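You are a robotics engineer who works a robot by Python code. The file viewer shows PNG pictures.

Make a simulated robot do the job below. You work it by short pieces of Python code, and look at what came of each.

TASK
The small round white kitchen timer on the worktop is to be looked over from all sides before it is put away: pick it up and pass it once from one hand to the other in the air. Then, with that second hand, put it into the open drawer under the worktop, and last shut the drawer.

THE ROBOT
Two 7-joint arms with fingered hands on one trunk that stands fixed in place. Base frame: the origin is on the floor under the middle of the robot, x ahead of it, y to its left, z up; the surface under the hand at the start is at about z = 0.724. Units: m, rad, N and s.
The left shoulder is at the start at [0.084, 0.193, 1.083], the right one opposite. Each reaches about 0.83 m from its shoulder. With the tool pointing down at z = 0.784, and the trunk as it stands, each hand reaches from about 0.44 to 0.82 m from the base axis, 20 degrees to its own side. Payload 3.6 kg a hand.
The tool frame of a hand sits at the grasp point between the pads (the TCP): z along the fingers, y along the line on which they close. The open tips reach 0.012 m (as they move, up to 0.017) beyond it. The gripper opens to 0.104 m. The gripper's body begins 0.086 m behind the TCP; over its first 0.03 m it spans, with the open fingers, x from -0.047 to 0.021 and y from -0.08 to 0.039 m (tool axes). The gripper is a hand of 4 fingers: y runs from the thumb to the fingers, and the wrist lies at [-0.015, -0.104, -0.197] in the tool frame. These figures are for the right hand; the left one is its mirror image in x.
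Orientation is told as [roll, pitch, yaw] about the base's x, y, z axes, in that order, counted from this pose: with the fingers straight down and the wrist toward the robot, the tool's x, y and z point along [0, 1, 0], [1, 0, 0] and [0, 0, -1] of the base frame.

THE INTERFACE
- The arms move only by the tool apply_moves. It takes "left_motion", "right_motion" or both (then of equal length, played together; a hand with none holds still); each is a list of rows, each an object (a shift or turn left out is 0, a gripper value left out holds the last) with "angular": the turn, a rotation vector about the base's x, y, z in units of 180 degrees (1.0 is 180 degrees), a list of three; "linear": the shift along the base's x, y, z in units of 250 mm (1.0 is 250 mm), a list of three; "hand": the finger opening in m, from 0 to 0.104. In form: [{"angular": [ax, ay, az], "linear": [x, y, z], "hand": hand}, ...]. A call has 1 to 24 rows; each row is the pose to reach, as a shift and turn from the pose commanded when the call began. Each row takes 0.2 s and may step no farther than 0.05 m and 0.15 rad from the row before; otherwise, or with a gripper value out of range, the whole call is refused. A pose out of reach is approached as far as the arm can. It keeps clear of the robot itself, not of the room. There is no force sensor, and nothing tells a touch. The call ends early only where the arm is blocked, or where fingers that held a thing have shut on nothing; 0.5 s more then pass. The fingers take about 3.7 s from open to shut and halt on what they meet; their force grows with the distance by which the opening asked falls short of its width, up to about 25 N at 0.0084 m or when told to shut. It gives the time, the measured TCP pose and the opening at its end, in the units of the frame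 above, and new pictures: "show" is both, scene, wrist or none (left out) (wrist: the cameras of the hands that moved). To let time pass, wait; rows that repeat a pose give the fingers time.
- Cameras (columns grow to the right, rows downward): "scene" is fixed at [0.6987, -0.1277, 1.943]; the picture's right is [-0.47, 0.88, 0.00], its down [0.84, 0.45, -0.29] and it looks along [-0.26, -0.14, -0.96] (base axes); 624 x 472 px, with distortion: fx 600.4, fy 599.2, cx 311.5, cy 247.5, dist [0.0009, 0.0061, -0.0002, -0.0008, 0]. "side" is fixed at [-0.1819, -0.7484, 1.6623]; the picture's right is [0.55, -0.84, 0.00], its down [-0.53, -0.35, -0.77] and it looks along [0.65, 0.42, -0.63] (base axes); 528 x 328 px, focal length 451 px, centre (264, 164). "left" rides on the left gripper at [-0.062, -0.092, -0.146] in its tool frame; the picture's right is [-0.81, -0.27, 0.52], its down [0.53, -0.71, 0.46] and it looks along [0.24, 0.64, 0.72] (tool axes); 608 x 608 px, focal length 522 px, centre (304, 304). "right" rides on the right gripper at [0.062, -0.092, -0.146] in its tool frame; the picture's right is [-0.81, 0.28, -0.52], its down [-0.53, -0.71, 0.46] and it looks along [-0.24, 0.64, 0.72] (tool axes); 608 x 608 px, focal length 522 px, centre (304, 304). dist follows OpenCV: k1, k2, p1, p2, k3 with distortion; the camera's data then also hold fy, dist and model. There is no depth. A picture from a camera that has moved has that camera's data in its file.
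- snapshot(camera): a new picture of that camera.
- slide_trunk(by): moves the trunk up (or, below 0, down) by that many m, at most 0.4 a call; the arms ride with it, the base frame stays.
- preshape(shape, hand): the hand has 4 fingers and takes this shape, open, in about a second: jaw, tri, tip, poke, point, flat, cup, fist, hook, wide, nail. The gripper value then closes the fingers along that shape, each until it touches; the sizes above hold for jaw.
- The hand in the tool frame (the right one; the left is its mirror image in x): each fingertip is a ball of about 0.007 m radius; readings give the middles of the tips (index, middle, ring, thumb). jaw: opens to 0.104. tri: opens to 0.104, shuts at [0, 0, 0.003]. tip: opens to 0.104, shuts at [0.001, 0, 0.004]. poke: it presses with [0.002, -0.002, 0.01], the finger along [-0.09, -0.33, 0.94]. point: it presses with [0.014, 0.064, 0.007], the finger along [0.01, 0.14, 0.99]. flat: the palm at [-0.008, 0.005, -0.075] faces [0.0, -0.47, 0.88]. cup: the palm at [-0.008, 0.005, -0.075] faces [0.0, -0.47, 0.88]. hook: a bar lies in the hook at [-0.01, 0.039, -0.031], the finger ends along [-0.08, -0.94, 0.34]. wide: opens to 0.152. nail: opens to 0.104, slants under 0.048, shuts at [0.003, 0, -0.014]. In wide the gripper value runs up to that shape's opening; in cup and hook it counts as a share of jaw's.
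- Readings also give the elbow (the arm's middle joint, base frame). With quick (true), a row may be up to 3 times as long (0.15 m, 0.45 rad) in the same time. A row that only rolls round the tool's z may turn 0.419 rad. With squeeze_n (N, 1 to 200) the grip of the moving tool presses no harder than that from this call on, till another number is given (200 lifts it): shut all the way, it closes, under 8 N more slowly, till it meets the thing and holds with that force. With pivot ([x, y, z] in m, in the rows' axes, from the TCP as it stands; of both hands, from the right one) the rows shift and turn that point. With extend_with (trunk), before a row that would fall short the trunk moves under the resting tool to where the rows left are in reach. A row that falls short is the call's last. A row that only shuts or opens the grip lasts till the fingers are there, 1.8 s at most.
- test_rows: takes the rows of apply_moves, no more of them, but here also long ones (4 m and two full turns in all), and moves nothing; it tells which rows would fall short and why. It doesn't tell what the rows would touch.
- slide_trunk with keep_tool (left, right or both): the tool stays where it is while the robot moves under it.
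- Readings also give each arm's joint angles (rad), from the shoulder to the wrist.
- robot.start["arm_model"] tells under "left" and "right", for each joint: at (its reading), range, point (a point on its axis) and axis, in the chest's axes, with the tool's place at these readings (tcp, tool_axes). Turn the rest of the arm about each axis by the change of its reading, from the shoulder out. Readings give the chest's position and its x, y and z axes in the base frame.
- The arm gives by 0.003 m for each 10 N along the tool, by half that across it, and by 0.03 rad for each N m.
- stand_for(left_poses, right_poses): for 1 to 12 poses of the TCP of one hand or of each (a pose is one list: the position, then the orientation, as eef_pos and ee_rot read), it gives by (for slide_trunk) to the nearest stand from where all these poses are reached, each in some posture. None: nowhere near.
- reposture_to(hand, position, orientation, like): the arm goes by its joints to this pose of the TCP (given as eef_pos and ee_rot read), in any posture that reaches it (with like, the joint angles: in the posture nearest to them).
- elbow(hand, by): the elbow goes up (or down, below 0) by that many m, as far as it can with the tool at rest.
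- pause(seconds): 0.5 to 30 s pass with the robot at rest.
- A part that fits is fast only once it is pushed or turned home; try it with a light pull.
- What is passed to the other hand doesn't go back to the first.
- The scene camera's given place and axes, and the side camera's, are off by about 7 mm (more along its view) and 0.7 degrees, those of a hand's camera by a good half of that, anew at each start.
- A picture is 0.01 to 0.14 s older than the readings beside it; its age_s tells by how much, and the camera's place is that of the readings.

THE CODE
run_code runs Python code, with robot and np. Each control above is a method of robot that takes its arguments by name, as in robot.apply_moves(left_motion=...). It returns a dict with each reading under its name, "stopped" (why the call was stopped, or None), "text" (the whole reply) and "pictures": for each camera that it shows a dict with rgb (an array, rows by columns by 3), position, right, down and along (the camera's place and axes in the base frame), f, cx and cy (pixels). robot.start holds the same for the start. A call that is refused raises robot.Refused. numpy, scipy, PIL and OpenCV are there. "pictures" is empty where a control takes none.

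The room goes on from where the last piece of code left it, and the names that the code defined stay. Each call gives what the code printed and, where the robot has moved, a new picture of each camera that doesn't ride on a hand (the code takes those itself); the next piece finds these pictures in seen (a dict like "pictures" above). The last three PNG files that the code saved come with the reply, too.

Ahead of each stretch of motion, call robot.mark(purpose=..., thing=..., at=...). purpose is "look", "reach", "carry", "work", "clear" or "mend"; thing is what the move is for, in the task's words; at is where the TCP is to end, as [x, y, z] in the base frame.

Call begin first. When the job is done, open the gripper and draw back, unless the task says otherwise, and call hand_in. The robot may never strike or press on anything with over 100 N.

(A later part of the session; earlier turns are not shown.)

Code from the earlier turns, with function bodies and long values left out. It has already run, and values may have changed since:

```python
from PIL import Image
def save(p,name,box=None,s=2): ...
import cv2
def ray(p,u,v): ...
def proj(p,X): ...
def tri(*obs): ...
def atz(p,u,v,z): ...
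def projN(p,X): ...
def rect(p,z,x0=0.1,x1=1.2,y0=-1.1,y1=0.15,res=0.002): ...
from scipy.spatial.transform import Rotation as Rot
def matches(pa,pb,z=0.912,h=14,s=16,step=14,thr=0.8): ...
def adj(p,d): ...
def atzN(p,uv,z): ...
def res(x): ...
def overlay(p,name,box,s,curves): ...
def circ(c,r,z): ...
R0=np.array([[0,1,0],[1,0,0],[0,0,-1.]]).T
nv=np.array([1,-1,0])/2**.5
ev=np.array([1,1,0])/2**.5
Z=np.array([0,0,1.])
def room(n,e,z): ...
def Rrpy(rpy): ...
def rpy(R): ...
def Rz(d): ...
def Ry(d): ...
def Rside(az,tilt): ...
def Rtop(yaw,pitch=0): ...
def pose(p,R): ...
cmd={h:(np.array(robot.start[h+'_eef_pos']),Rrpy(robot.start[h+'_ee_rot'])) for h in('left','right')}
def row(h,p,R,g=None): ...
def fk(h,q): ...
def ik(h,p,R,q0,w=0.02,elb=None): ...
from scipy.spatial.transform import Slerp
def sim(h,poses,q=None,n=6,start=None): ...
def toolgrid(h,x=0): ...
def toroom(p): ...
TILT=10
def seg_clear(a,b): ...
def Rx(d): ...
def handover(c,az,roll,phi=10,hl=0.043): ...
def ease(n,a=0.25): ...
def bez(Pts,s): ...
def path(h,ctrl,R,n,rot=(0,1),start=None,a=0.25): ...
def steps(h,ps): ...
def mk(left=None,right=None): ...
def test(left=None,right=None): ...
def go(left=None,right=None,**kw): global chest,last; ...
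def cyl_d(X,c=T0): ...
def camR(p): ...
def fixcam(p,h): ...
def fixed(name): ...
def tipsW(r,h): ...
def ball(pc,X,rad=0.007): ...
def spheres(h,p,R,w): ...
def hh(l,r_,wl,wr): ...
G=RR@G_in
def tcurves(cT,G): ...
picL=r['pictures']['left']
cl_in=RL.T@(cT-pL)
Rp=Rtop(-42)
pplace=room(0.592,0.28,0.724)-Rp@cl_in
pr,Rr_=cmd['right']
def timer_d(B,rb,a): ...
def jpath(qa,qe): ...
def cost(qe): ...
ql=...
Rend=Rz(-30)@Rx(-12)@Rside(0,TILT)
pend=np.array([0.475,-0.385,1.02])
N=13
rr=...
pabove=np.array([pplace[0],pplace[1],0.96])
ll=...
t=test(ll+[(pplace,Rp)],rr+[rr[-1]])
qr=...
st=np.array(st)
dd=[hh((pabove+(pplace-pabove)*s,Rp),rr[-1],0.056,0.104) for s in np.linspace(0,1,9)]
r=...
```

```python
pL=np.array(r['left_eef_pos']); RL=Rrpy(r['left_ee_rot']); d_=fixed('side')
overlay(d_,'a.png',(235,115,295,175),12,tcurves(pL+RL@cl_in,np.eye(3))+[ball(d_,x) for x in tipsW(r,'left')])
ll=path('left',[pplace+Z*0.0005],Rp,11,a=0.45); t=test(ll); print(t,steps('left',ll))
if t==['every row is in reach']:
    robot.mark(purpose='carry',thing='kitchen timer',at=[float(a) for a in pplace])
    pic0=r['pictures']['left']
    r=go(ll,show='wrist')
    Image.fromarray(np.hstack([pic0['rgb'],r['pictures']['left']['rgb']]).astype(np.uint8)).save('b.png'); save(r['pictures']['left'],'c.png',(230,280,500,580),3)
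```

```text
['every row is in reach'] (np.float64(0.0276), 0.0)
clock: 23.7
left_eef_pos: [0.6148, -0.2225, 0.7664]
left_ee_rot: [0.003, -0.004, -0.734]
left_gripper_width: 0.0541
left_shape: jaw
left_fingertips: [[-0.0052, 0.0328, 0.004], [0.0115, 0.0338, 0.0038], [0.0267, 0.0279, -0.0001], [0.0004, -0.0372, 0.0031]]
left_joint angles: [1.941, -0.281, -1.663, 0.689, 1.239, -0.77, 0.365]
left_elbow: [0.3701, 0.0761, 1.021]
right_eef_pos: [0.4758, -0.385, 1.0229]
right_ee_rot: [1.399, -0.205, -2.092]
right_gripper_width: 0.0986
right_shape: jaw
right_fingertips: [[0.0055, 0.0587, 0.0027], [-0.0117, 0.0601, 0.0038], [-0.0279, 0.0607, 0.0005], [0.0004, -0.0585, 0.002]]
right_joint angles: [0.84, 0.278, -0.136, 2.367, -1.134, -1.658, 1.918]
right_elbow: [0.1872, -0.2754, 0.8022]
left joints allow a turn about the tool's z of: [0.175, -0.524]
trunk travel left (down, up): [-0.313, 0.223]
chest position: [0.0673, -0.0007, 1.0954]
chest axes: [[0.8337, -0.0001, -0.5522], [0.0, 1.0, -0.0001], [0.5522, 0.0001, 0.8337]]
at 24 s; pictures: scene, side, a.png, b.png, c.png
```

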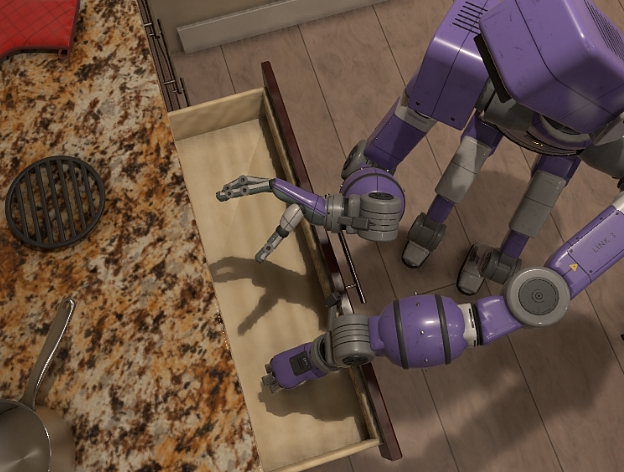

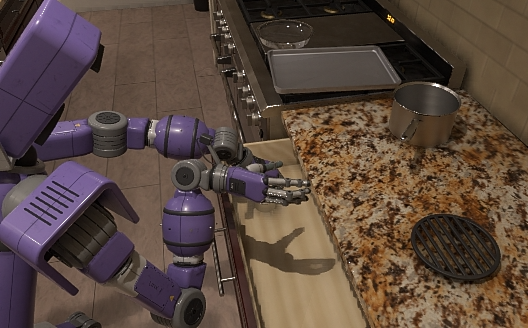

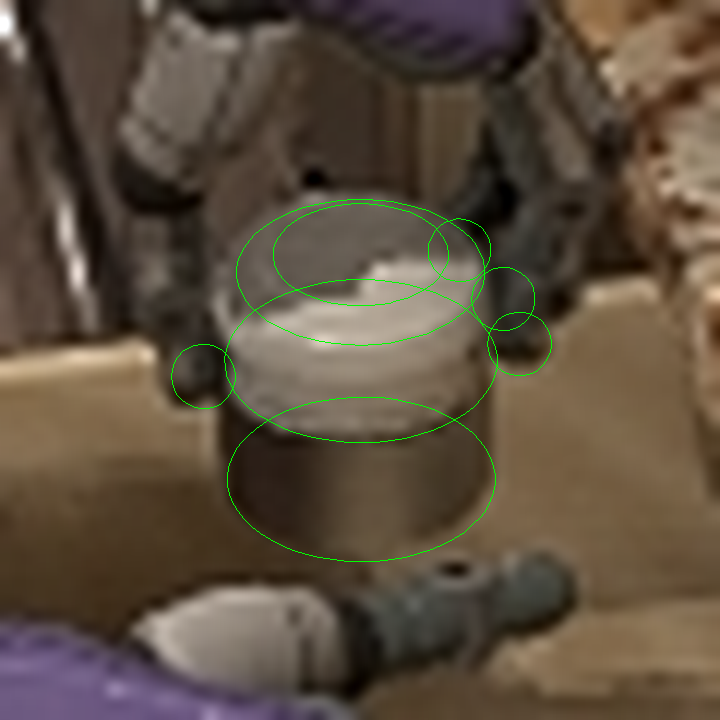

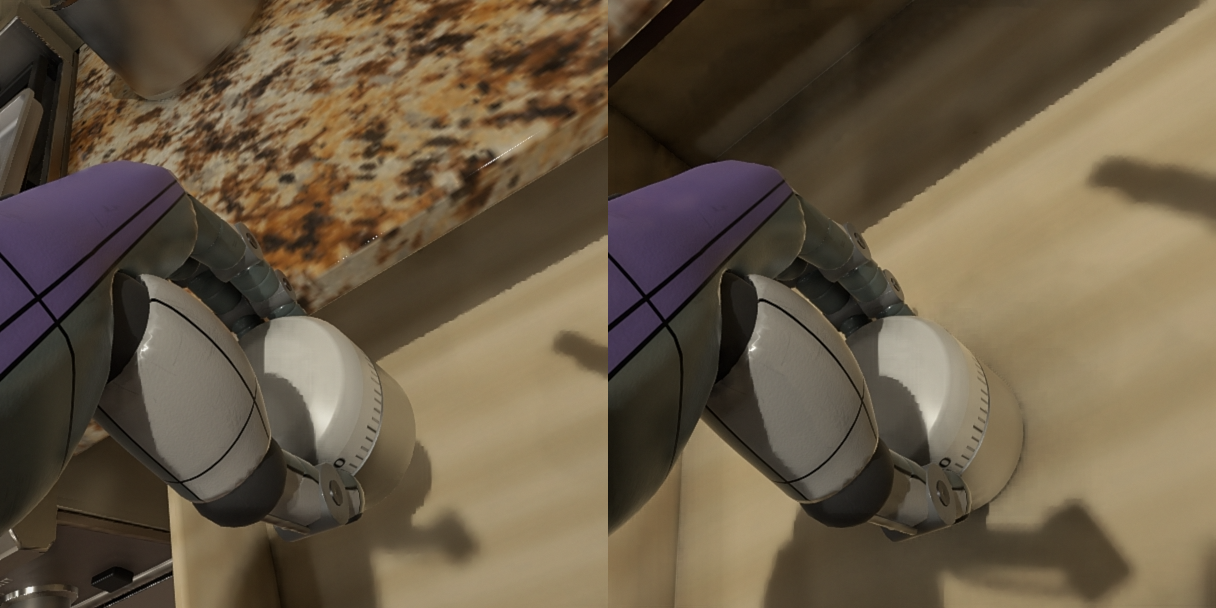

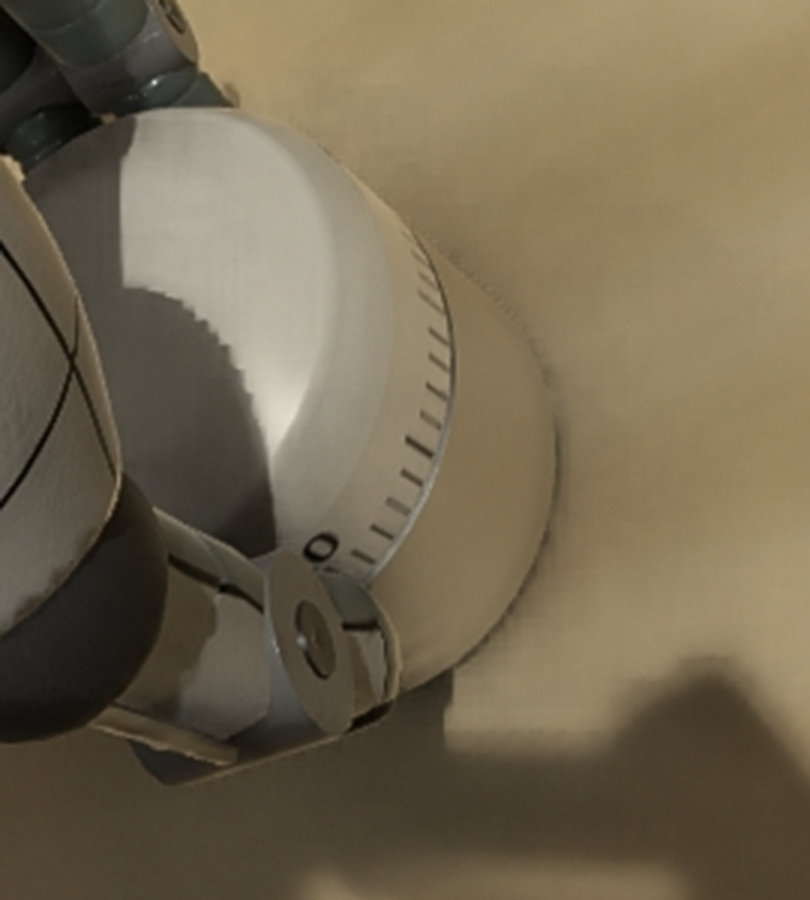

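```python
from scipy.interpolate import PchipInterpolator
Tpl=np.array(r['left_eef_pos'])+Rrpy(r['left_ee_rot'])@cl_in; print(toroom(Tpl))
Rpush=Rtop(-45,28); WP=0.045; EP=0.158; ZP=0.755
n0,e0,z0=toroom(cmd['left'][0])
wp=np.array([[n0,e0,z0],[n0,e0,0.83],[0.57,e0+0.005,0.895],[0.50,e0+0.015,0.922],[0.42,e0+0.015,0.915],[0.368,e0-0.005,0.87],[0.352,0.225,0.80],[0.354,0.175,0.762],[0.362,EP,ZP]])
u=np.r_[0,np.cumsum(np.linalg.norm(np.diff(wp,axis=0),axis=1))]; sp=PchipInterpolator(u/u[-1],wp); sl=Slerp([0,1],Rot.from_matrix([Rp,Rpush]))
ll=[cmd['left']+(0.08,)]
for s in ease(19,0.25):
    k=np.clip((s-0.38)/0.6,0,1); ll.append((room(*sp(s)),sl(k).as_matrix(),0.08+(WP-0.08)*np.clip((s-0.2)/0.6,0,1)))
pfin=room(0.645,EP,ZP)
print(steps('left',ll),test(ll+[(pfin,Rpush)]))
_,_,PR=fk('right',np.array(r['right_joint angles']))
RA=np.array([PR[3]+(PR[5]-PR[3])*s for s in np.linspace(0,1,8)])
ql=np.array(r['left_joint angles'])
for a in ll+[(room(n,EP,ZP),Rpush,WP) for n in(0.45,0.52,0.58,0.645)]:
    A,ra=spheres('left',*a); n_,z_=A@nv,A[:,2]; ql,_,_,PL=ik('left',a[0],a[1],ql)
    LA=np.array([PL[3]+(PL[5]-PL[3])*s for s in np.linspace(0,1,8)])
    A2=np.vstack([A,LA]); r2=np.r_[ra,np.full(8,0.055)]
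    print(toroom(a[0]).round(3),'front %.3f'%(np.hypot(np.maximum(abs(n_-0.468)-0.009,0),np.maximum(z_-0.871,0))-ra).min(),'handle %.3f'%(np.hypot(n_-0.422,z_-0.783)-ra-0.006).min(),'edge %.3f'%(np.hypot(np.maximum(0.686-n_,0),np.maximum(abs(z_-0.893)-0.02,0))-ra).min(),'timer %.3f'%(cyl_d(A,Tpl)-ra).min(),'hh',hh(a,cmd['right'],a[2],0.1),'arm %.3f'%(np.linalg.norm(A2[:,None]-RA[None],axis=2)-r2[:,None]-0.058).min(),ql.round(2))
```

```text
[0.591  0.2815 0.725 ]
(np.float64(0.0382), 0.054) ['left hand would fall short: row 18, 19, 20, 21 (row 18: the arm would meet the other arm; short by 0.013 m and 0.017 rad; no clear posture reaches the last pose from here; with extend_with the robot looks for a place from which the rows are in reach)']
[0.593 0.276 0.766] front 0.025 handle 0.103 edge 0.057 timer 0.008 hh 0.0906 arm 0.071 [ 1.94 -0.28 -1.67  0.69  1.24 -0.77  0.37]
[0.593 0.276 0.773] front 0.030 handle 0.103 edge 0.053 timer 0.008 hh 0.0863 arm 0.071 [ 1.95 -0.27 -1.66  0.71  1.24 -0.78  0.38]
[0.593 0.276 0.788] front 0.042 handle 0.105 edge 0.046 timer 0.008 hh 0.0783 arm 0.070 [ 1.98 -0.26 -1.65  0.74  1.25 -0.81  0.39]
[0.593 0.276 0.81 ] front 0.054 handle 0.111 edge 0.037 timer 0.018 hh 0.0686 arm 0.066 [ 2.02 -0.25 -1.64  0.78  1.26 -0.85  0.41]
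[0.593 0.276 0.839] front 0.053 handle 0.121 edge 0.027 timer 0.045 hh 0.0602 arm 0.058 [ 2.07 -0.23 -1.61  0.82  1.28 -0.89  0.42]
[0.582 0.278 0.875] front 0.047 handle 0.131 edge 0.037 timer 0.080 hh 0.0498 arm 0.049 [ 2.14 -0.17 -1.59  0.94  1.29 -0.96  0.47]
[0.565 0.282 0.9  ] front 0.042 handle 0.136 edge 0.058 timer 0.104 hh 0.0332 arm 0.045 [ 2.19 -0.09 -1.57  1.08  1.29 -1.    0.53]
[0.533 0.288 0.916] front 0.036 handle 0.133 edge 0.093 timer 0.120 hh 0.0291 arm 0.039 [ 2.22  0.03 -1.57  1.29  1.28 -1.04  0.62]
[0.497 0.291 0.922] front 0.041 handle 0.127 edge 0.130 timer 0.127 hh 0.0394 arm 0.038 [ 2.24  0.14 -1.57  1.47  1.27 -1.08  0.69]
[0.461 0.291 0.92 ] front 0.042 handle 0.124 edge 0.163 timer 0.135 hh 0.05 arm 0.040 [ 2.26  0.21 -1.57  1.6   1.3  -1.14  0.72]
[0.426 0.291 0.916] front 0.030 handle 0.119 edge 0.196 timer 0.150 hh 0.0566 arm 0.047 [ 2.27  0.28 -1.58  1.71  1.33 -1.18  0.75]
[0.396 0.287 0.903] front 0.029 handle 0.098 edge 0.225 timer 0.161 hh 0.0582 arm 0.049 [ 2.26  0.32 -1.6   1.8   1.35 -1.22  0.79]
[0.372 0.274 0.877] front 0.030 handle 0.072 edge 0.249 timer 0.163 hh 0.0502 arm 0.042 [ 2.24  0.33 -1.63  1.88  1.33 -1.23  0.84]
[0.361 0.26  0.85 ] front 0.033 handle 0.050 edge 0.259 timer 0.155 hh 0.0373 arm 0.029 [ 2.2   0.3  -1.67  1.89  1.31 -1.24  0.88]
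[0.354 0.241 0.819] front 0.037 handle 0.030 edge 0.264 timer 0.150 hh 0.0249 arm 0.018 [ 2.16  0.24 -1.71  1.87  1.28 -1.24  0.91]
[0.352 0.218 0.793] front 0.036 handle 0.008 edge 0.265 timer 0.147 hh 0.0157 arm 0.006 [ 2.11  0.17 -1.75  1.82  1.28 -1.25  0.94]
[0.353 0.195 0.774] front 0.033 handle -0.002 edge 0.265 timer 0.146 hh 0.0084 arm -0.009 [ 2.08  0.09 -1.77  1.76  1.28 -1.26  0.96]
[0.354 0.176 0.763] front 0.030 handle -0.007 edge 0.266 timer 0.147 hh -0.0081 arm -0.023 [ 2.05  0.02 -1.78  1.71  1.29 -1.27  0.96]
[0.358 0.164 0.757] front 0.025 handle -0.012 edge 0.262 timer 0.147 hh -0.0191 arm -0.035 [ 2.04 -0.02 -1.79  1.66  1.3  -1.28  0.96]
[0.362 0.158 0.755] front 0.022 handle -0.010 edge 0.259 timer 0.146 hh -0.0243 arm -0.041 [ 2.03 -0.05 -1.79  1.64  1.3  -1.28  0.96]
[0.45  0.158 0.755] front -0.016 handle -0.011 edge 0.176 timer 0.077 hh -0.0092 arm -0.024 [ 1.99 -0.27 -1.74  1.13  1.38 -1.27  0.67]
[0.52  0.158 0.755] front 0.008 handle 0.059 edge 0.113 timer 0.049 hh 0.0232 arm -0.010 [ 1.89 -0.4  -1.57  0.81  1.25 -1.25  0.46]
[0.58  0.158 0.755] front 0.068 handle 0.118 edge 0.058 timer 0.060 hh 0.0034 arm -0.000 [ 1.9  -0.4  -1.57  0.76  1.24 -1.11  0.43]
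[0.645 0.158 0.755] front 0.133 handle 0.183 edge -0.007 timer 0.087 hh 0.0219 arm 0.009 [ 1.89 -0.4  -1.57  0.71  1.21 -0.95  0.42]
at 24 s; pictures: scene, side
```

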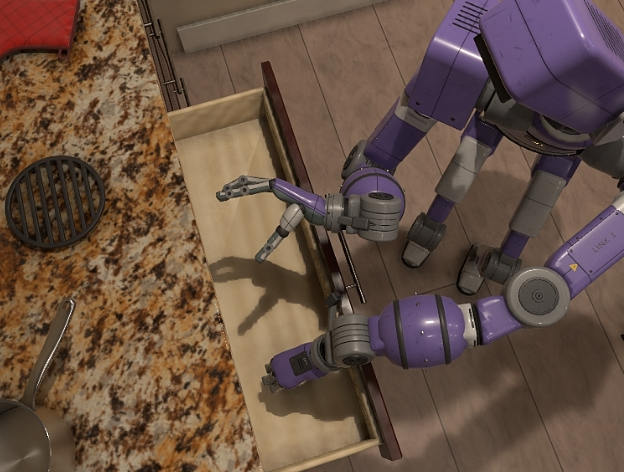

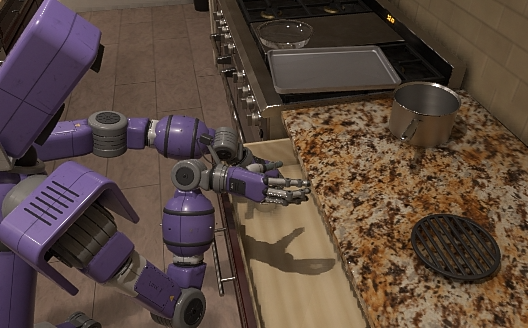

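```python
def plan(yaw,pitch,roll,EP,NS,verbose=True):
    Rpush=Rz(yaw)@Rx(roll)@Ry(pitch)@R0
    wp=np.array([[n0,e0,z0],[n0,e0,0.83],[0.57,e0+0.01,0.895],[0.50,e0+0.02,0.922],[0.42,e0+0.015,0.915],[0.372,e0-0.005,0.87],[0.357,0.228,0.80],[0.357,EP+0.017,ZP+0.007],[0.362,EP,ZP]])
    u=np.r_[0,np.cumsum(np.linalg.norm(np.diff(wp,axis=0),axis=1))]; sp=PchipInterpolator(u/u[-1],wp); sl=Slerp([0,1],Rot.from_matrix([Rp,Rpush]))
    ll=[cmd['left']+(0.08,)]
    for s in ease(19,0.25):
        k=np.clip((s-0.38)/0.6,0,1); ll.append((room(*sp(s)),sl(k).as_matrix(),0.08+(WP-0.08)*np.clip((s-0.2)/0.5,0,1)))
    print(yaw,pitch,roll,steps('left',ll),test(ll+[(room(0.65,EP,ZP),Rpush)]))
    ql=np.array(r['left_joint angles'])
    if verbose:
      for a in ll+[(room(n,EP,ZP),Rpush,WP) for n in(0.45,0.52,0.58,0.645)]:
        A,ra=spheres('left',*a); n_,z_=A@nv,A[:,2]; ql,_,_,PL=ik('left',a[0],a[1],ql)
        LA=np.array([PL[3]+(PL[5]-PL[3])*s for s in np.linspace(0,1,8)])
        A2=np.vstack([A,LA]); r2=np.r_[ra,np.full(8,0.055)]
        print(toroom(a[0]).round(3),'front %.3f'%(np.hypot(np.maximum(abs(n_-0.468)-0.009,0),np.maximum(z_-0.871,0))-ra).min(),'handle %.3f'%(np.hypot(n_-0.422,z_-0.783)-ra-0.006).min(),'edge %.3f'%(np.hypot(np.maximum(0.686-n_,0),np.maximum(abs(z_-0.893)-0.02,0))-ra).min(),'timer %.3f'%(cyl_d(A,Tpl)-ra).min(),'hh',hh(a,cmd['right'],a[2],0.1),'arm %.3f'%(np.linalg.norm(A2[:,None]-RA[None],axis=2)-r2[:,None]-0.058).min(),ql.round(2))
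    return ll,Rpush
plan(-45,-28,0,0.16,0,False)
ll,Rpush=plan(-45,-28,-12,0.16,0)
```

```text
-45 -28 0 (np.float64(0.0378), 0.054) ['every row is in reach']
-45 -28 -12 (np.float64(0.0378), 0.0581) ['every row is in reach']
[0.593 0.276 0.766] front 0.025 handle 0.103 edge 0.057 timer 0.008 hh 0.0906 arm 0.071 [ 1.94 -0.28 -1.67  0.69  1.24 -0.77  0.37]
[0.593 0.276 0.773] front 0.030 handle 0.103 edge 0.053 timer 0.008 hh 0.0863 arm 0.071 [ 1.95 -0.27 -1.66  0.71  1.24 -0.78  0.38]
[0.593 0.276 0.788] front 0.041 handle 0.105 edge 0.046 timer 0.008 hh 0.0784 arm 0.070 [ 1.98 -0.26 -1.65  0.74  1.25 -0.81  0.39]
[0.593 0.276 0.81 ] front 0.054 handle 0.111 edge 0.037 timer 0.018 hh 0.0687 arm 0.066 [ 2.02 -0.25 -1.64  0.78  1.26 -0.85  0.41]
[0.593 0.276 0.838] front 0.053 handle 0.121 edge 0.027 timer 0.044 hh 0.0605 arm 0.058 [ 2.07 -0.23 -1.61  0.82  1.28 -0.89  0.42]
[0.583 0.281 0.874] front 0.047 handle 0.131 edge 0.036 timer 0.079 hh 0.0526 arm 0.052 [ 2.14 -0.17 -1.59  0.93  1.3  -0.95  0.46]
[0.566 0.287 0.899] front 0.043 handle 0.137 edge 0.057 timer 0.103 hh 0.0382 arm 0.049 [ 2.18 -0.09 -1.57  1.06  1.3  -1.    0.51]
[0.535 0.293 0.915] front 0.037 handle 0.134 edge 0.092 timer 0.119 hh 0.034 arm 0.044 [ 2.22  0.03 -1.57  1.27  1.28 -1.04  0.59]
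[0.499 0.296 0.922] front 0.040 handle 0.127 edge 0.130 timer 0.129 hh 0.0463 arm 0.041 [ 2.23  0.16 -1.57  1.49  1.24 -1.05  0.7 ]
[0.463 0.295 0.92 ] front 0.046 handle 0.118 edge 0.168 timer 0.140 hh 0.0545 arm 0.045 [ 2.21  0.3  -1.56  1.72  1.15 -1.04  0.83]
[0.429 0.292 0.916] front 0.038 handle 0.116 edge 0.204 timer 0.157 hh 0.0691 arm 0.060 [ 2.18  0.42 -1.55  1.91  1.05 -1.02  0.93]
[0.4   0.286 0.904] front 0.037 handle 0.109 edge 0.235 timer 0.170 hh 0.0863 arm 0.078 [ 2.12  0.52 -1.55  2.07  0.92 -1.01  1.03]
[0.376 0.275 0.878] front 0.046 handle 0.084 edge 0.260 timer 0.175 hh 0.1026 arm 0.095 [ 2.01  0.59 -1.57  2.2   0.73 -1.    1.13]
[0.365 0.261 0.85 ] front 0.050 handle 0.061 edge 0.273 timer 0.173 hh 0.1071 arm 0.101 [ 1.89  0.61 -1.59  2.26  0.53 -0.98  1.2 ]
[0.359 0.243 0.819] front 0.055 handle 0.039 edge 0.282 timer 0.171 hh 0.114 arm 0.108 [ 1.75  0.61 -1.61  2.28  0.31 -0.97  1.26]
[0.357 0.221 0.793] front 0.059 handle 0.026 edge 0.288 timer 0.169 hh 0.1211 arm 0.108 [ 1.62  0.59 -1.62  2.26  0.11 -0.95  1.31]
[0.357 0.198 0.774] front 0.062 handle 0.023 edge 0.293 timer 0.171 hh 0.1259 arm 0.101 [ 1.51  0.55 -1.64  2.24 -0.05 -0.94  1.35]
[0.357 0.179 0.763] front 0.063 handle 0.022 edge 0.296 timer 0.175 hh 0.1296 arm 0.096 [ 1.43  0.52 -1.65  2.22 -0.16 -0.94  1.38]
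[0.36  0.166 0.757] front 0.062 handle 0.020 edge 0.296 timer 0.177 hh 0.1309 arm 0.089 [ 1.4   0.48 -1.65  2.19 -0.22 -0.94  1.39]
[0.362 0.16  0.755] front 0.059 handle 0.017 edge 0.294 timer 0.177 hh 0.1309 arm 0.085 [ 1.39  0.46 -1.65  2.18 -0.23 -0.95  1.39]
[0.45  0.16  0.755] front -0.009 handle 0.010 edge 0.209 timer 0.099 hh 0.1073 arm 0.043 [ 1.48  0.26 -1.61  1.88 -0.09 -0.85  1.38]
[0.52  0.16  0.755] front -0.016 handle 0.019 edge 0.144 timer 0.053 hh 0.0757 arm 0.019 [ 1.55  0.09 -1.59  1.59 -0.   -0.72  1.36]
[0.58  0.16  0.755] front -0.036 handle 0.026 edge 0.094 timer 0.042 hh 0.0669 arm 0.033 [ 1.61 -0.08 -1.59  1.28  0.08 -0.58  1.34]
[0.645 0.16  0.755] front -0.047 handle 0.043 edge 0.046 timer 0.046 hh 0.0809 arm 0.050 [ 1.69 -0.33 -1.64  0.79  0.24 -0.34  1.28]
at 24 s; pictures: scene, side
```

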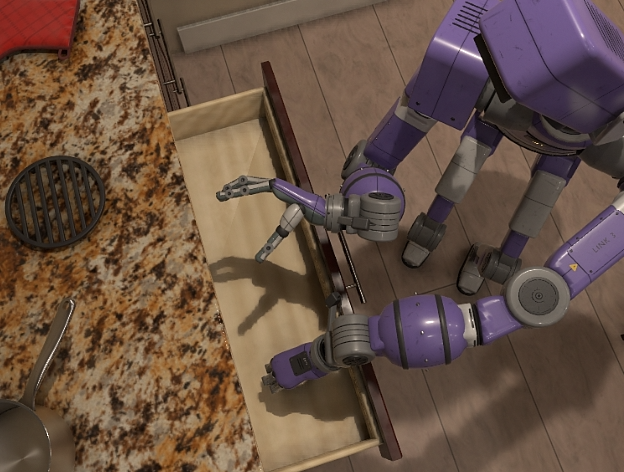

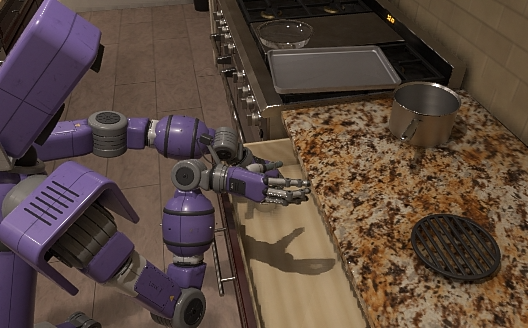

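```python
ZP=0.751
ll,Rpush=plan(-45,-28,-12,0.158,0,False); EP=0.158
if test(ll+[(room(0.655,EP,ZP),Rpush)])==['every row is in reach'] or test(ll+[(room(0.65,EP,ZP),Rpush)])==['every row is in reach']:
    robot.mark(purpose='clear',thing='kitchen timer',at=[float(a) for a in cmd['left'][0]])
    r=robot.apply_moves(**mk(ll[:1])); print(r['left_gripper_width'],r['left_fingertips'],r['stopped'])
    if r['left_gripper_width']>0.072:
        robot.mark(purpose='reach',thing='drawer',at=[float(a) for a in ll[-1][0]])
        r=go(ll[1:],show='wrist')
        s_=fixed('scene'); hb=[[room(0.422,-0.035,0.783),room(0.422,0.203,0.783)]]
        overlay(s_,'a.png',(230,220,450,420),5,hb+tcurves(Tpl,np.eye(3))); overlay(fixcam(r['pictures']['left'],'left'),'b.png',None,2,hb)
```

```text
-45 -28 -12 (np.float64(0.0381), 0.0581) ['every row is in reach']
0.0797 [[-0.0059, 0.0477, 0.004], [0.0115, 0.0467, 0.0041], [0.0273, 0.0466, 0.0002], [0.0, -0.0482, 0.0032]] None
clock: 29.4
left_eef_pos: [0.3684, -0.1437, 0.7508]
left_ee_rot: [-0.229, -0.478, -0.677]
left_gripper_width: 0.0441
left_shape: jaw
left_fingertips: [[-0.006, 0.0285, 0.0035], [0.0109, 0.0289, 0.0043], [0.0268, 0.0305, 0.0002], [-0.0001, -0.0299, 0.0034]]
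left_joint angles: [1.415, 0.45, -1.695, 2.175, -0.25, -0.965, 1.433]
left_elbow: [0.3007, 0.304, 0.8847]
right_eef_pos: [0.4763, -0.3854, 1.0224]
right_ee_rot: [1.399, -0.205, -2.092]
right_gripper_width: 0.0986
right_shape: jaw
right_fingertips: [[0.0055, 0.0587, 0.0027], [-0.0117, 0.0601, 0.0038], [-0.0279, 0.0607, 0.0005], [0.0004, -0.0585, 0.002]]
right_joint angles: [0.841, 0.278, -0.136, 2.368, -1.134, -1.658, 1.918]
right_elbow: [0.1867, -0.2717, 0.8007]
left joints allow a turn about the tool's z of: [3.316, -1.047]
trunk travel left (down, up): [-0.313, 0.223]
chest position: [0.0681, 0.0001, 1.0936]
chest axes: [[0.8332, 0.0001, -0.5529], [0.0, 1.0, 0.0001], [0.5529, -0.0001, 0.8332]]
at 29 s; pictures: scene, side, a.png, b.png
```

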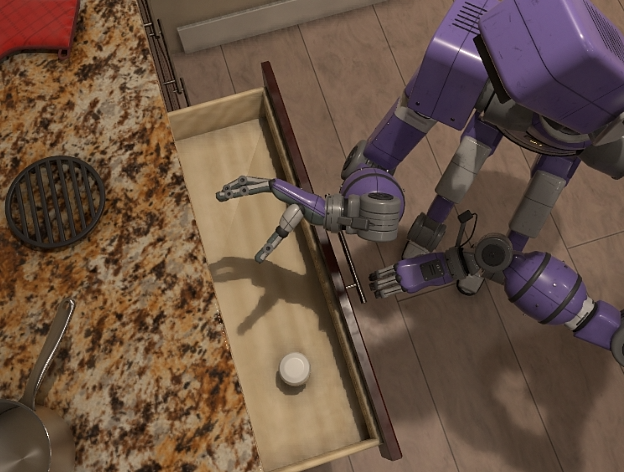

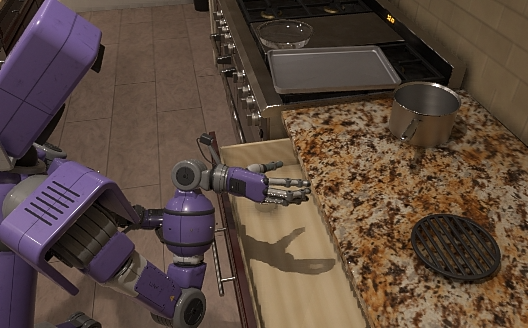

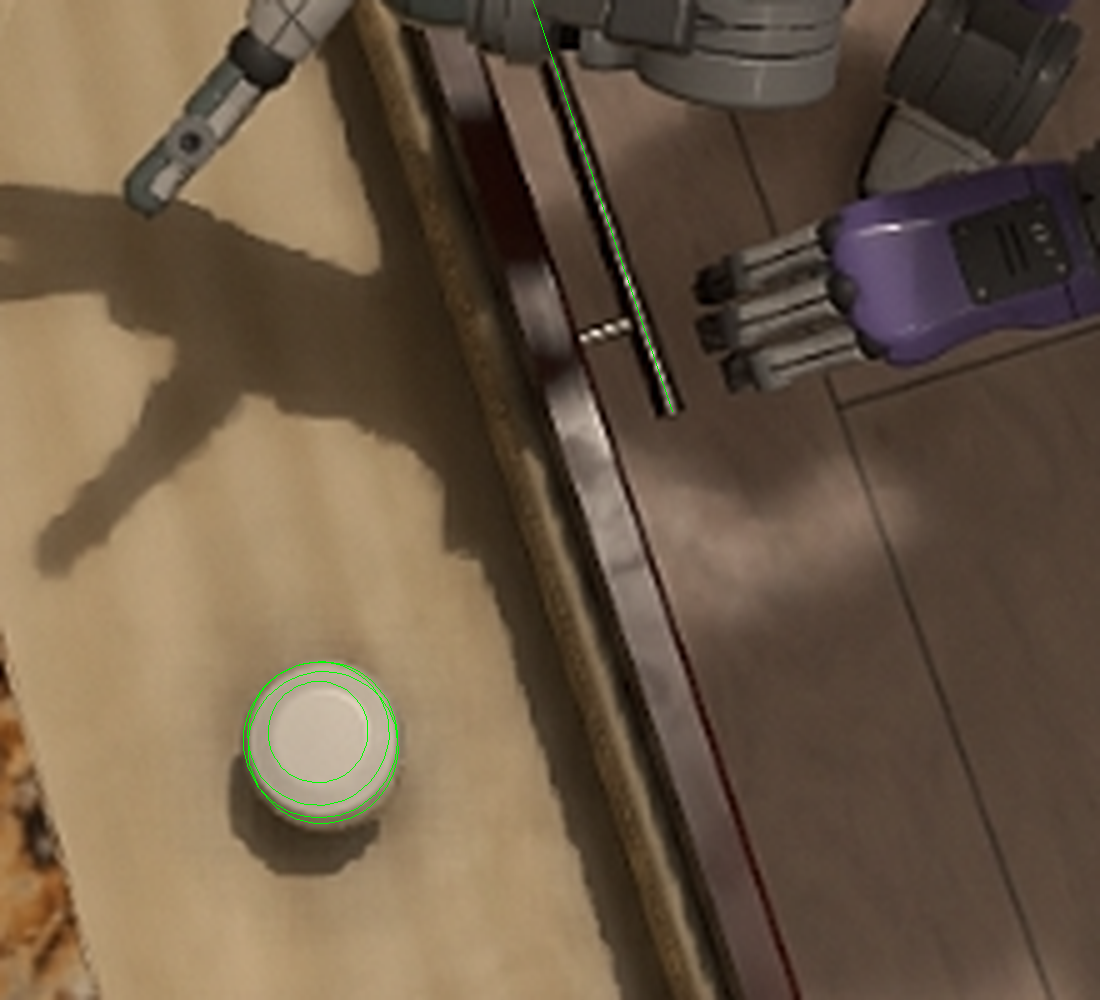

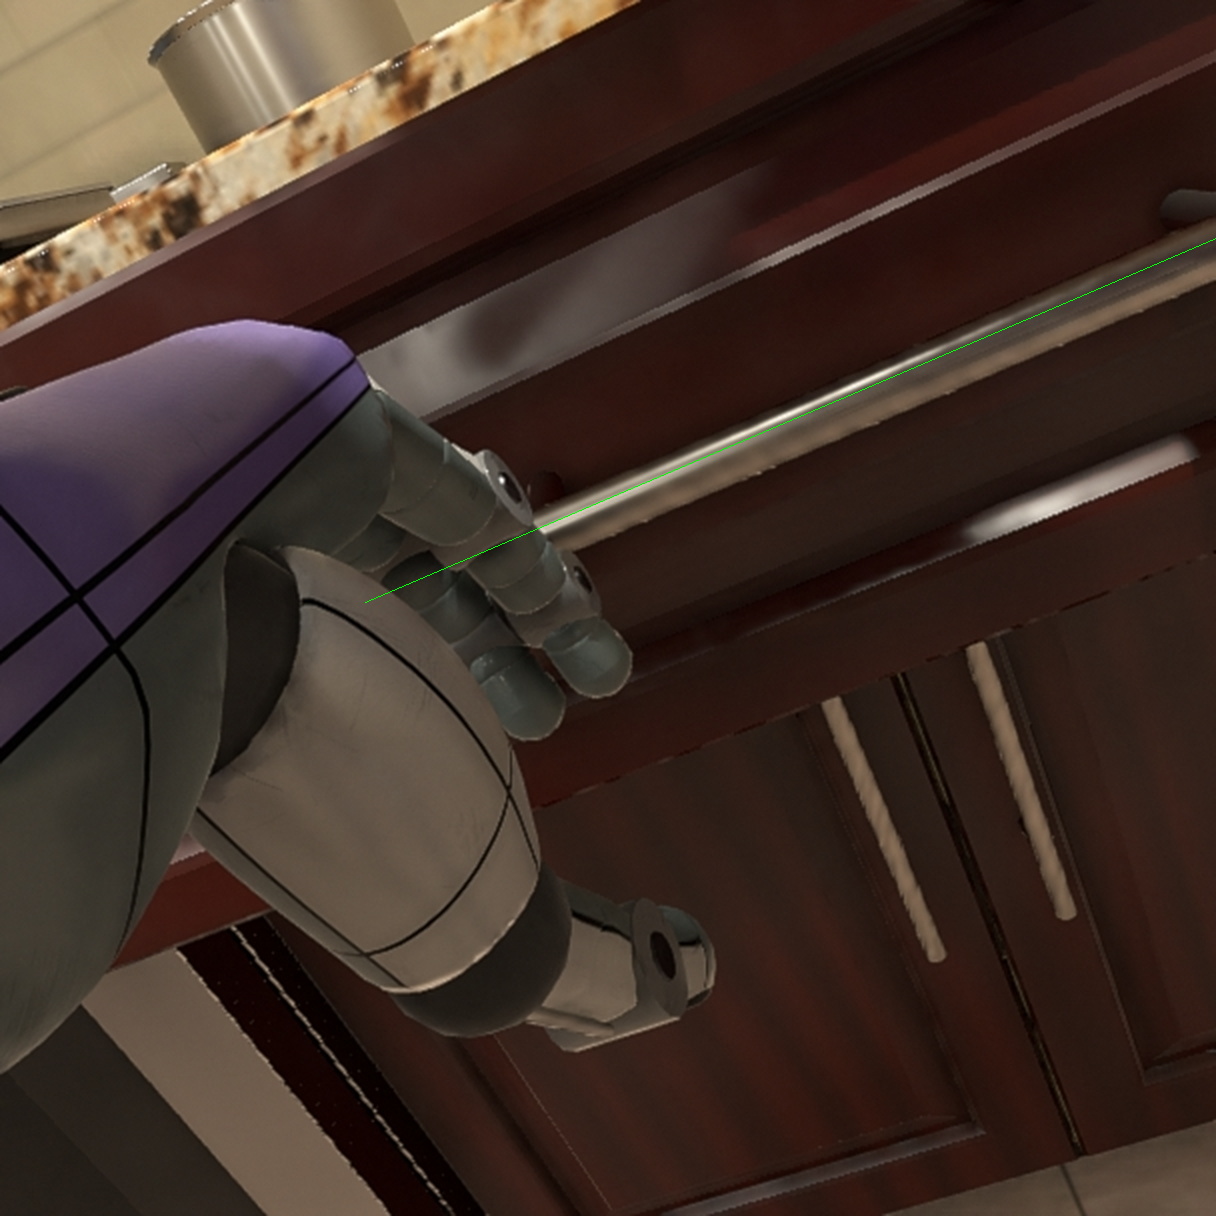

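```python
picPre=r['pictures']['left']
pfin=room(0.636,EP,ZP)
ll=path('left',[pfin],Rpush,17,a=0.4); t=test(ll); print(t,steps('left',ll))
if t==['every row is in reach']:
    robot.mark(purpose='work',thing='drawer',at=[float(a) for a in pfin])
    r=go(ll,show='wrist'); print(toroom(r['left_eef_pos']))
    s_=fixed('scene'); hb=[[room(0.677,-0.035,0.783),room(0.677,0.203,0.783)]]
    save(s_,'a.png',(120,0,330,400),3); overlay(fixcam(r['pictures']['left'],'left'),'b.png',None,2,hb)
```

```text
['every row is in reach'] (np.float64(0.0238), 0.0)
clock: 33.2
left_eef_pos: [0.5588, -0.3352, 0.756]
left_ee_rot: [-0.233, -0.494, -0.671]
left_gripper_width: 0.0418
left_shape: jaw
left_fingertips: [[-0.006, 0.0285, 0.0035], [0.011, 0.0222, 0.0022], [0.0273, 0.0277, 0.0002], [-0.0001, -0.0299, 0.0034]]
left_joint angles: [1.67, -0.279, -1.628, 0.904, 0.131, -0.403, 1.356]
left_elbow: [0.3425, 0.0791, 0.9488]
right_eef_pos: [0.476, -0.3831, 1.0235]
right_ee_rot: [1.399, -0.207, -2.091]
right_gripper_width: 0.0986
right_shape: jaw
right_fingertips: [[0.0055, 0.0587, 0.0027], [-0.0117, 0.0601, 0.0038], [-0.0279, 0.0607, 0.0005], [0.0004, -0.0585, 0.002]]
right_joint angles: [0.84, 0.278, -0.136, 2.367, -1.134, -1.656, 1.92]
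right_elbow: [0.1867, -0.2717, 0.8007]
left joints allow a turn about the tool's z of: [0.524, -0.524]
trunk travel left (down, up): [-0.313, 0.223]
chest position: [0.0663, 0.0022, 1.0952]
chest axes: [[0.8342, -0.0006, -0.5515], [0.0, 1.0, -0.0011], [0.5515, 0.0009, 0.8342]]
[0.6322 0.1581 0.756 ]
at 33 s; pictures: scene, side, a.png, b.png
```

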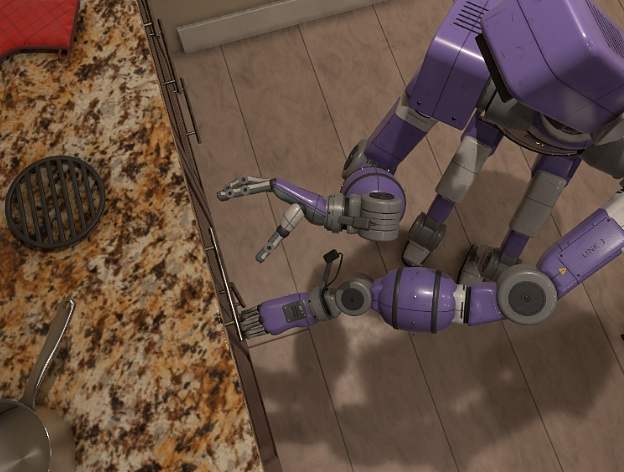

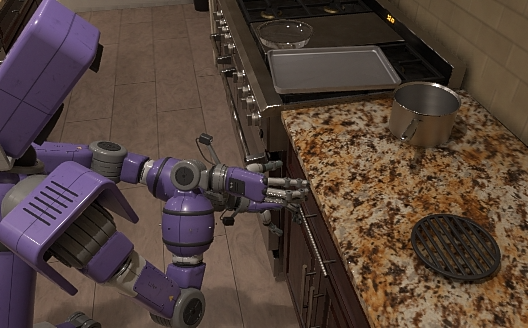

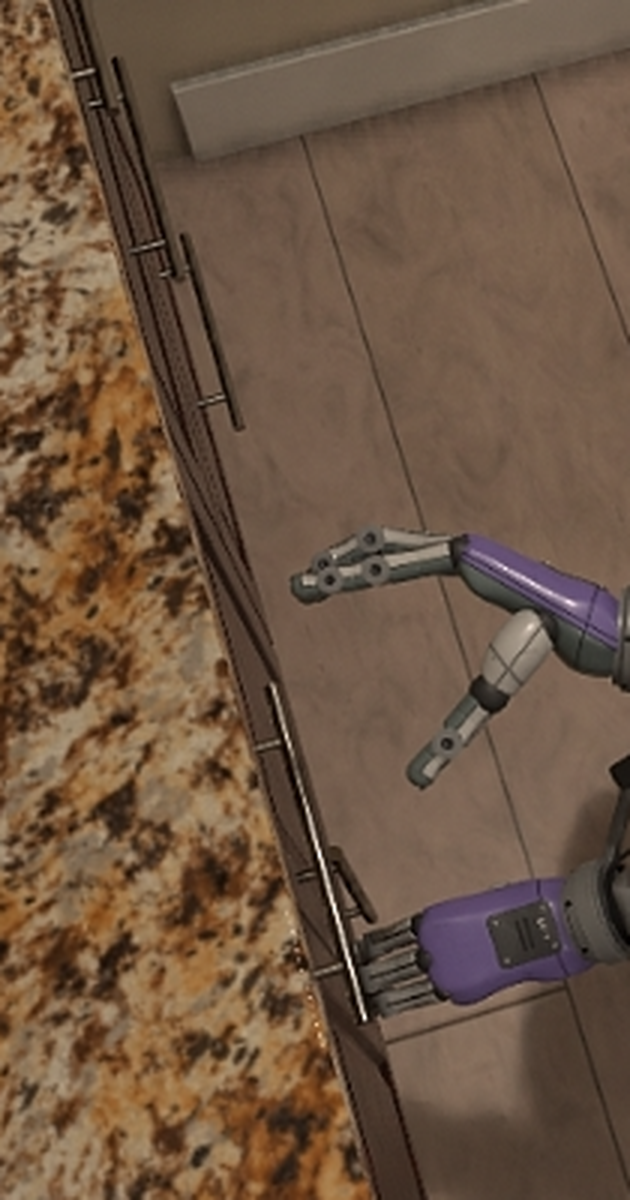

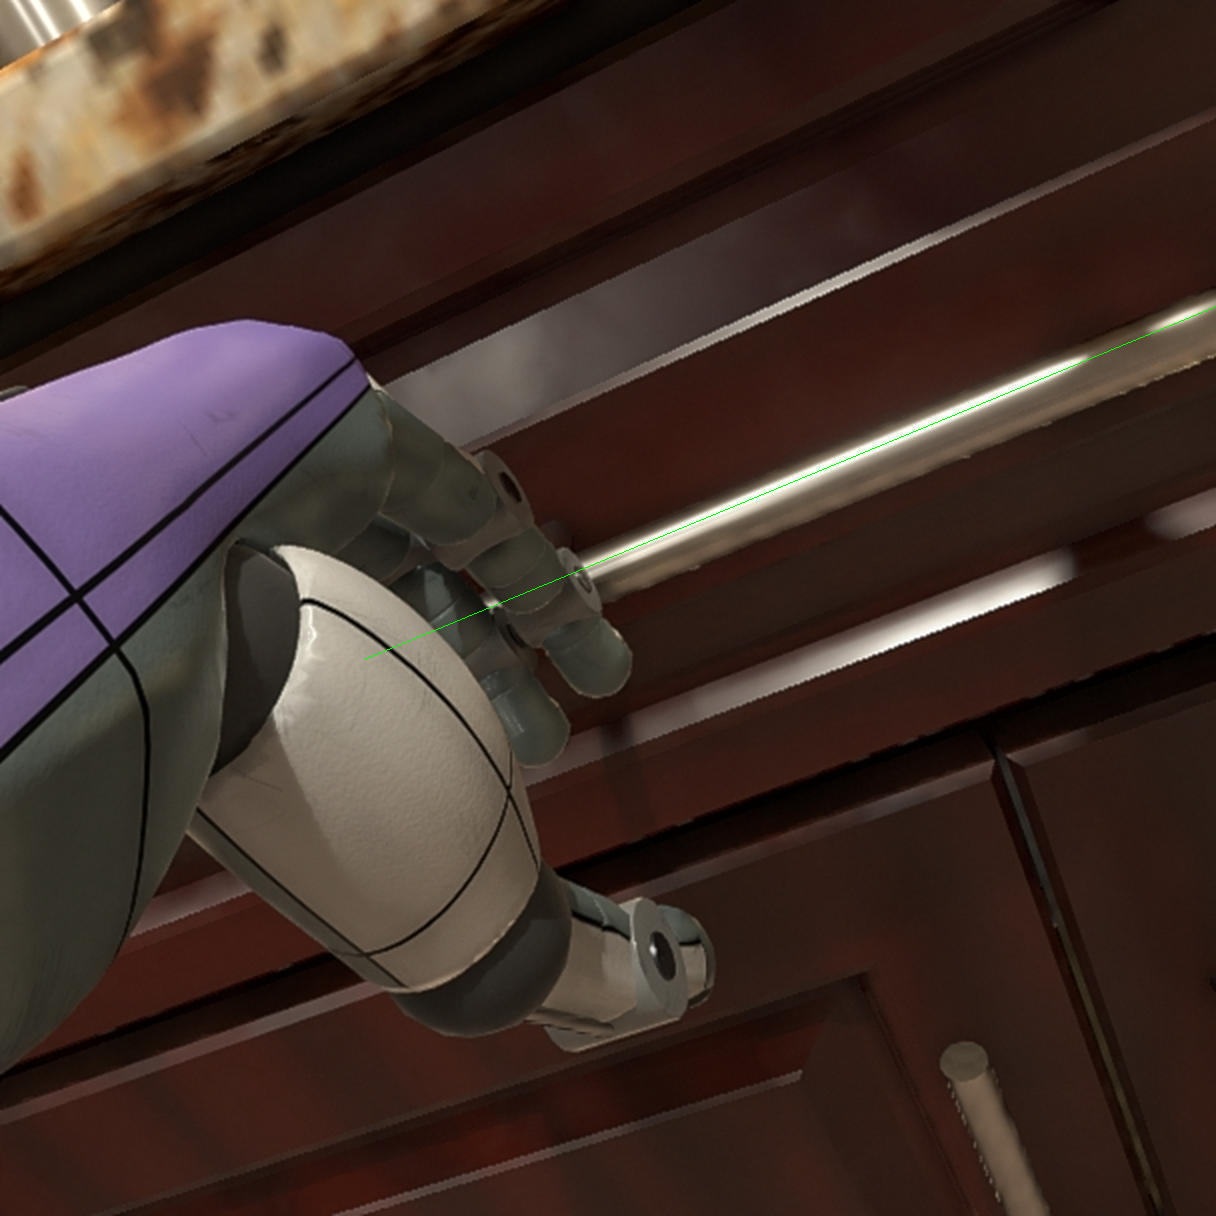

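```python
def rectroom(p,z,n0=0.62,n1=0.74,e0=-0.8,e1=0.52,rn=0.0004,re=0.001):
    N_,E_=np.meshgrid(np.arange(n1,n0,-rn),np.arange(e1,e0,-re),indexing='ij')
    W=N_[...,None]*nv+E_[...,None]*ev+z*Z; uv=projN(p,W).astype(np.float32)
    im=cv2.remap(np.asarray(p['rgb']).astype(np.uint8),uv[...,0],uv[...,1],cv2.INTER_CUBIC)
    im=np.clip(im*1.8,0,255).astype(np.uint8)
    for n in(0.66,0.67,0.68,0.69): im[int(round((n1-n)/rn)),::12]=(0,255,0)
    return im
d_=fixed('side')
Image.fromarray(np.vstack([rectroom(s_,0.78),rectroom(d_,0.78)])).save('a.png')
im=np.clip(np.asarray(d_['rgb'])*2.0,0,255); save({'rgb':im},'b.png',(260,130,390,328),5)
print(toroom(atz(s_,120+364/3-.5,1022/3-.5,0.78)),toroom(atz(s_,120+272/3-.5,684/3-.5,0.78)),'neighbour',toroom(atz(s_,120+175/3-.5,278/3-.5,0.78)),toroom(atz(s_,120+98/3-.5,72/3-.5,0.78)))
```

```text
[0.6738 0.2039 0.78  ] [ 0.6734 -0.0377  0.78  ] neighbour [ 0.6632 -0.3638  0.78  ] [ 0.6775 -0.5544  0.78  ]
at 33 s; pictures: a.png, b.png
```

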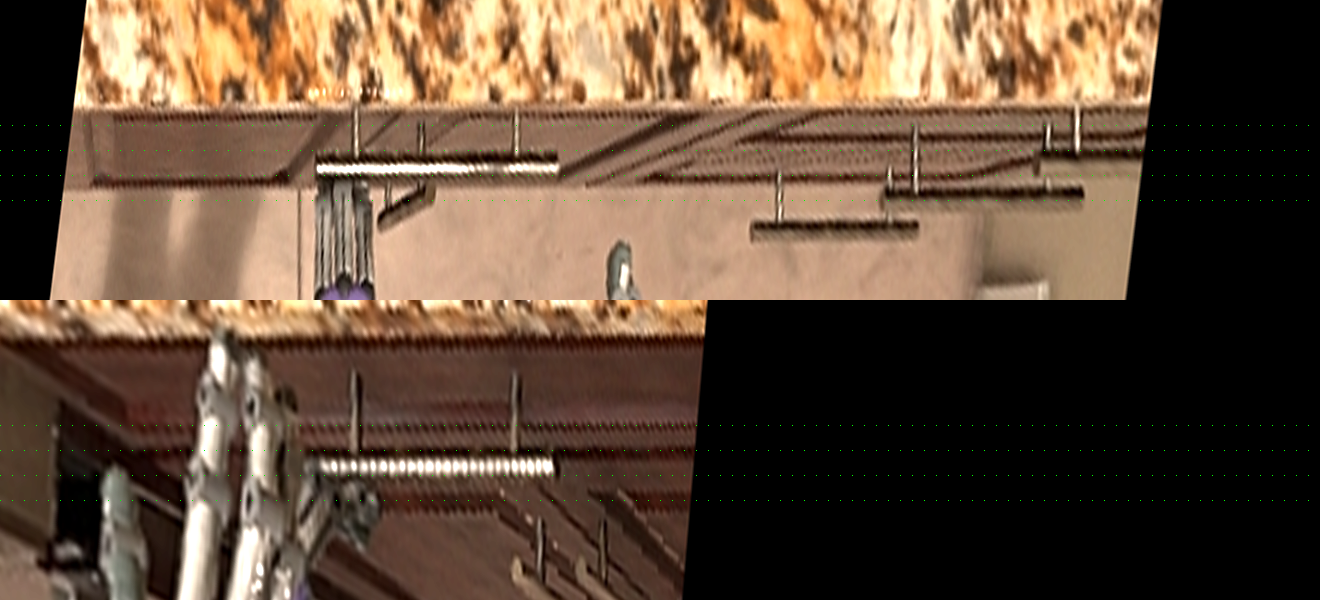

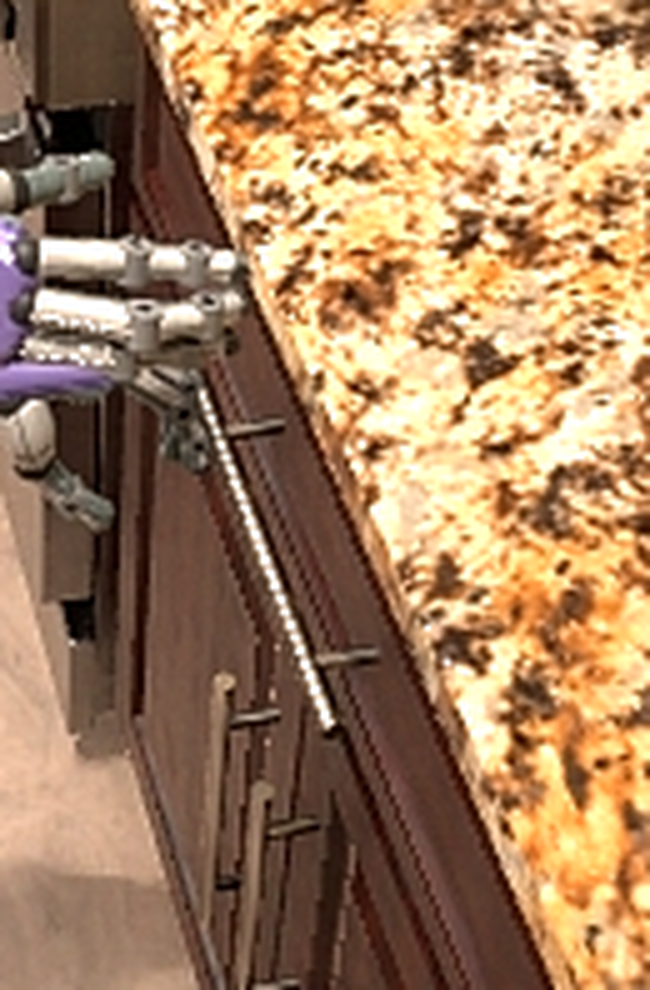

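```python
pl_=fixcam(r['pictures']['left'],'left')
X,e_=tri((pl_,965/2-.5,1058/2-.5),(d_,260+224/5-.5,130+680/5-.5)); print('door handle top',toroom(X),e_)
def line_nz(obs):
    A=[];b=[]
    for p_,u_,v_ in obs:
        o,d=ray(p_,u_,v_); o=np.array([o@nv,o[2]]); d=np.array([d@nv,d[2]]); d/=np.linalg.norm(d); m=np.array([-d[1],d[0]]); A.append(m); b.append(m@o)
    return np.linalg.lstsq(np.array(A),np.array(b),rcond=None)[0]
print('drawer handle',line_nz([(pl_,900/2-.5,449/2-.5),(d_,260+268/5-.5,130+565/5-.5)]))
im=np.clip(np.asarray(pl_['rgb'])*2.5,0,255); save({'rgb':im},'a.png',(380,270,608,520),4)
pr_=robot.snapshot(camera='right')['pictures']['right']; save(pr_,'b.png',None,1)
```

```text
door handle top [0.6726 0.1189 0.6276] [0.0005, 0.0005]
drawer handle [0.6729 0.7823]
at 33 s; pictures: a.png, b.png
```

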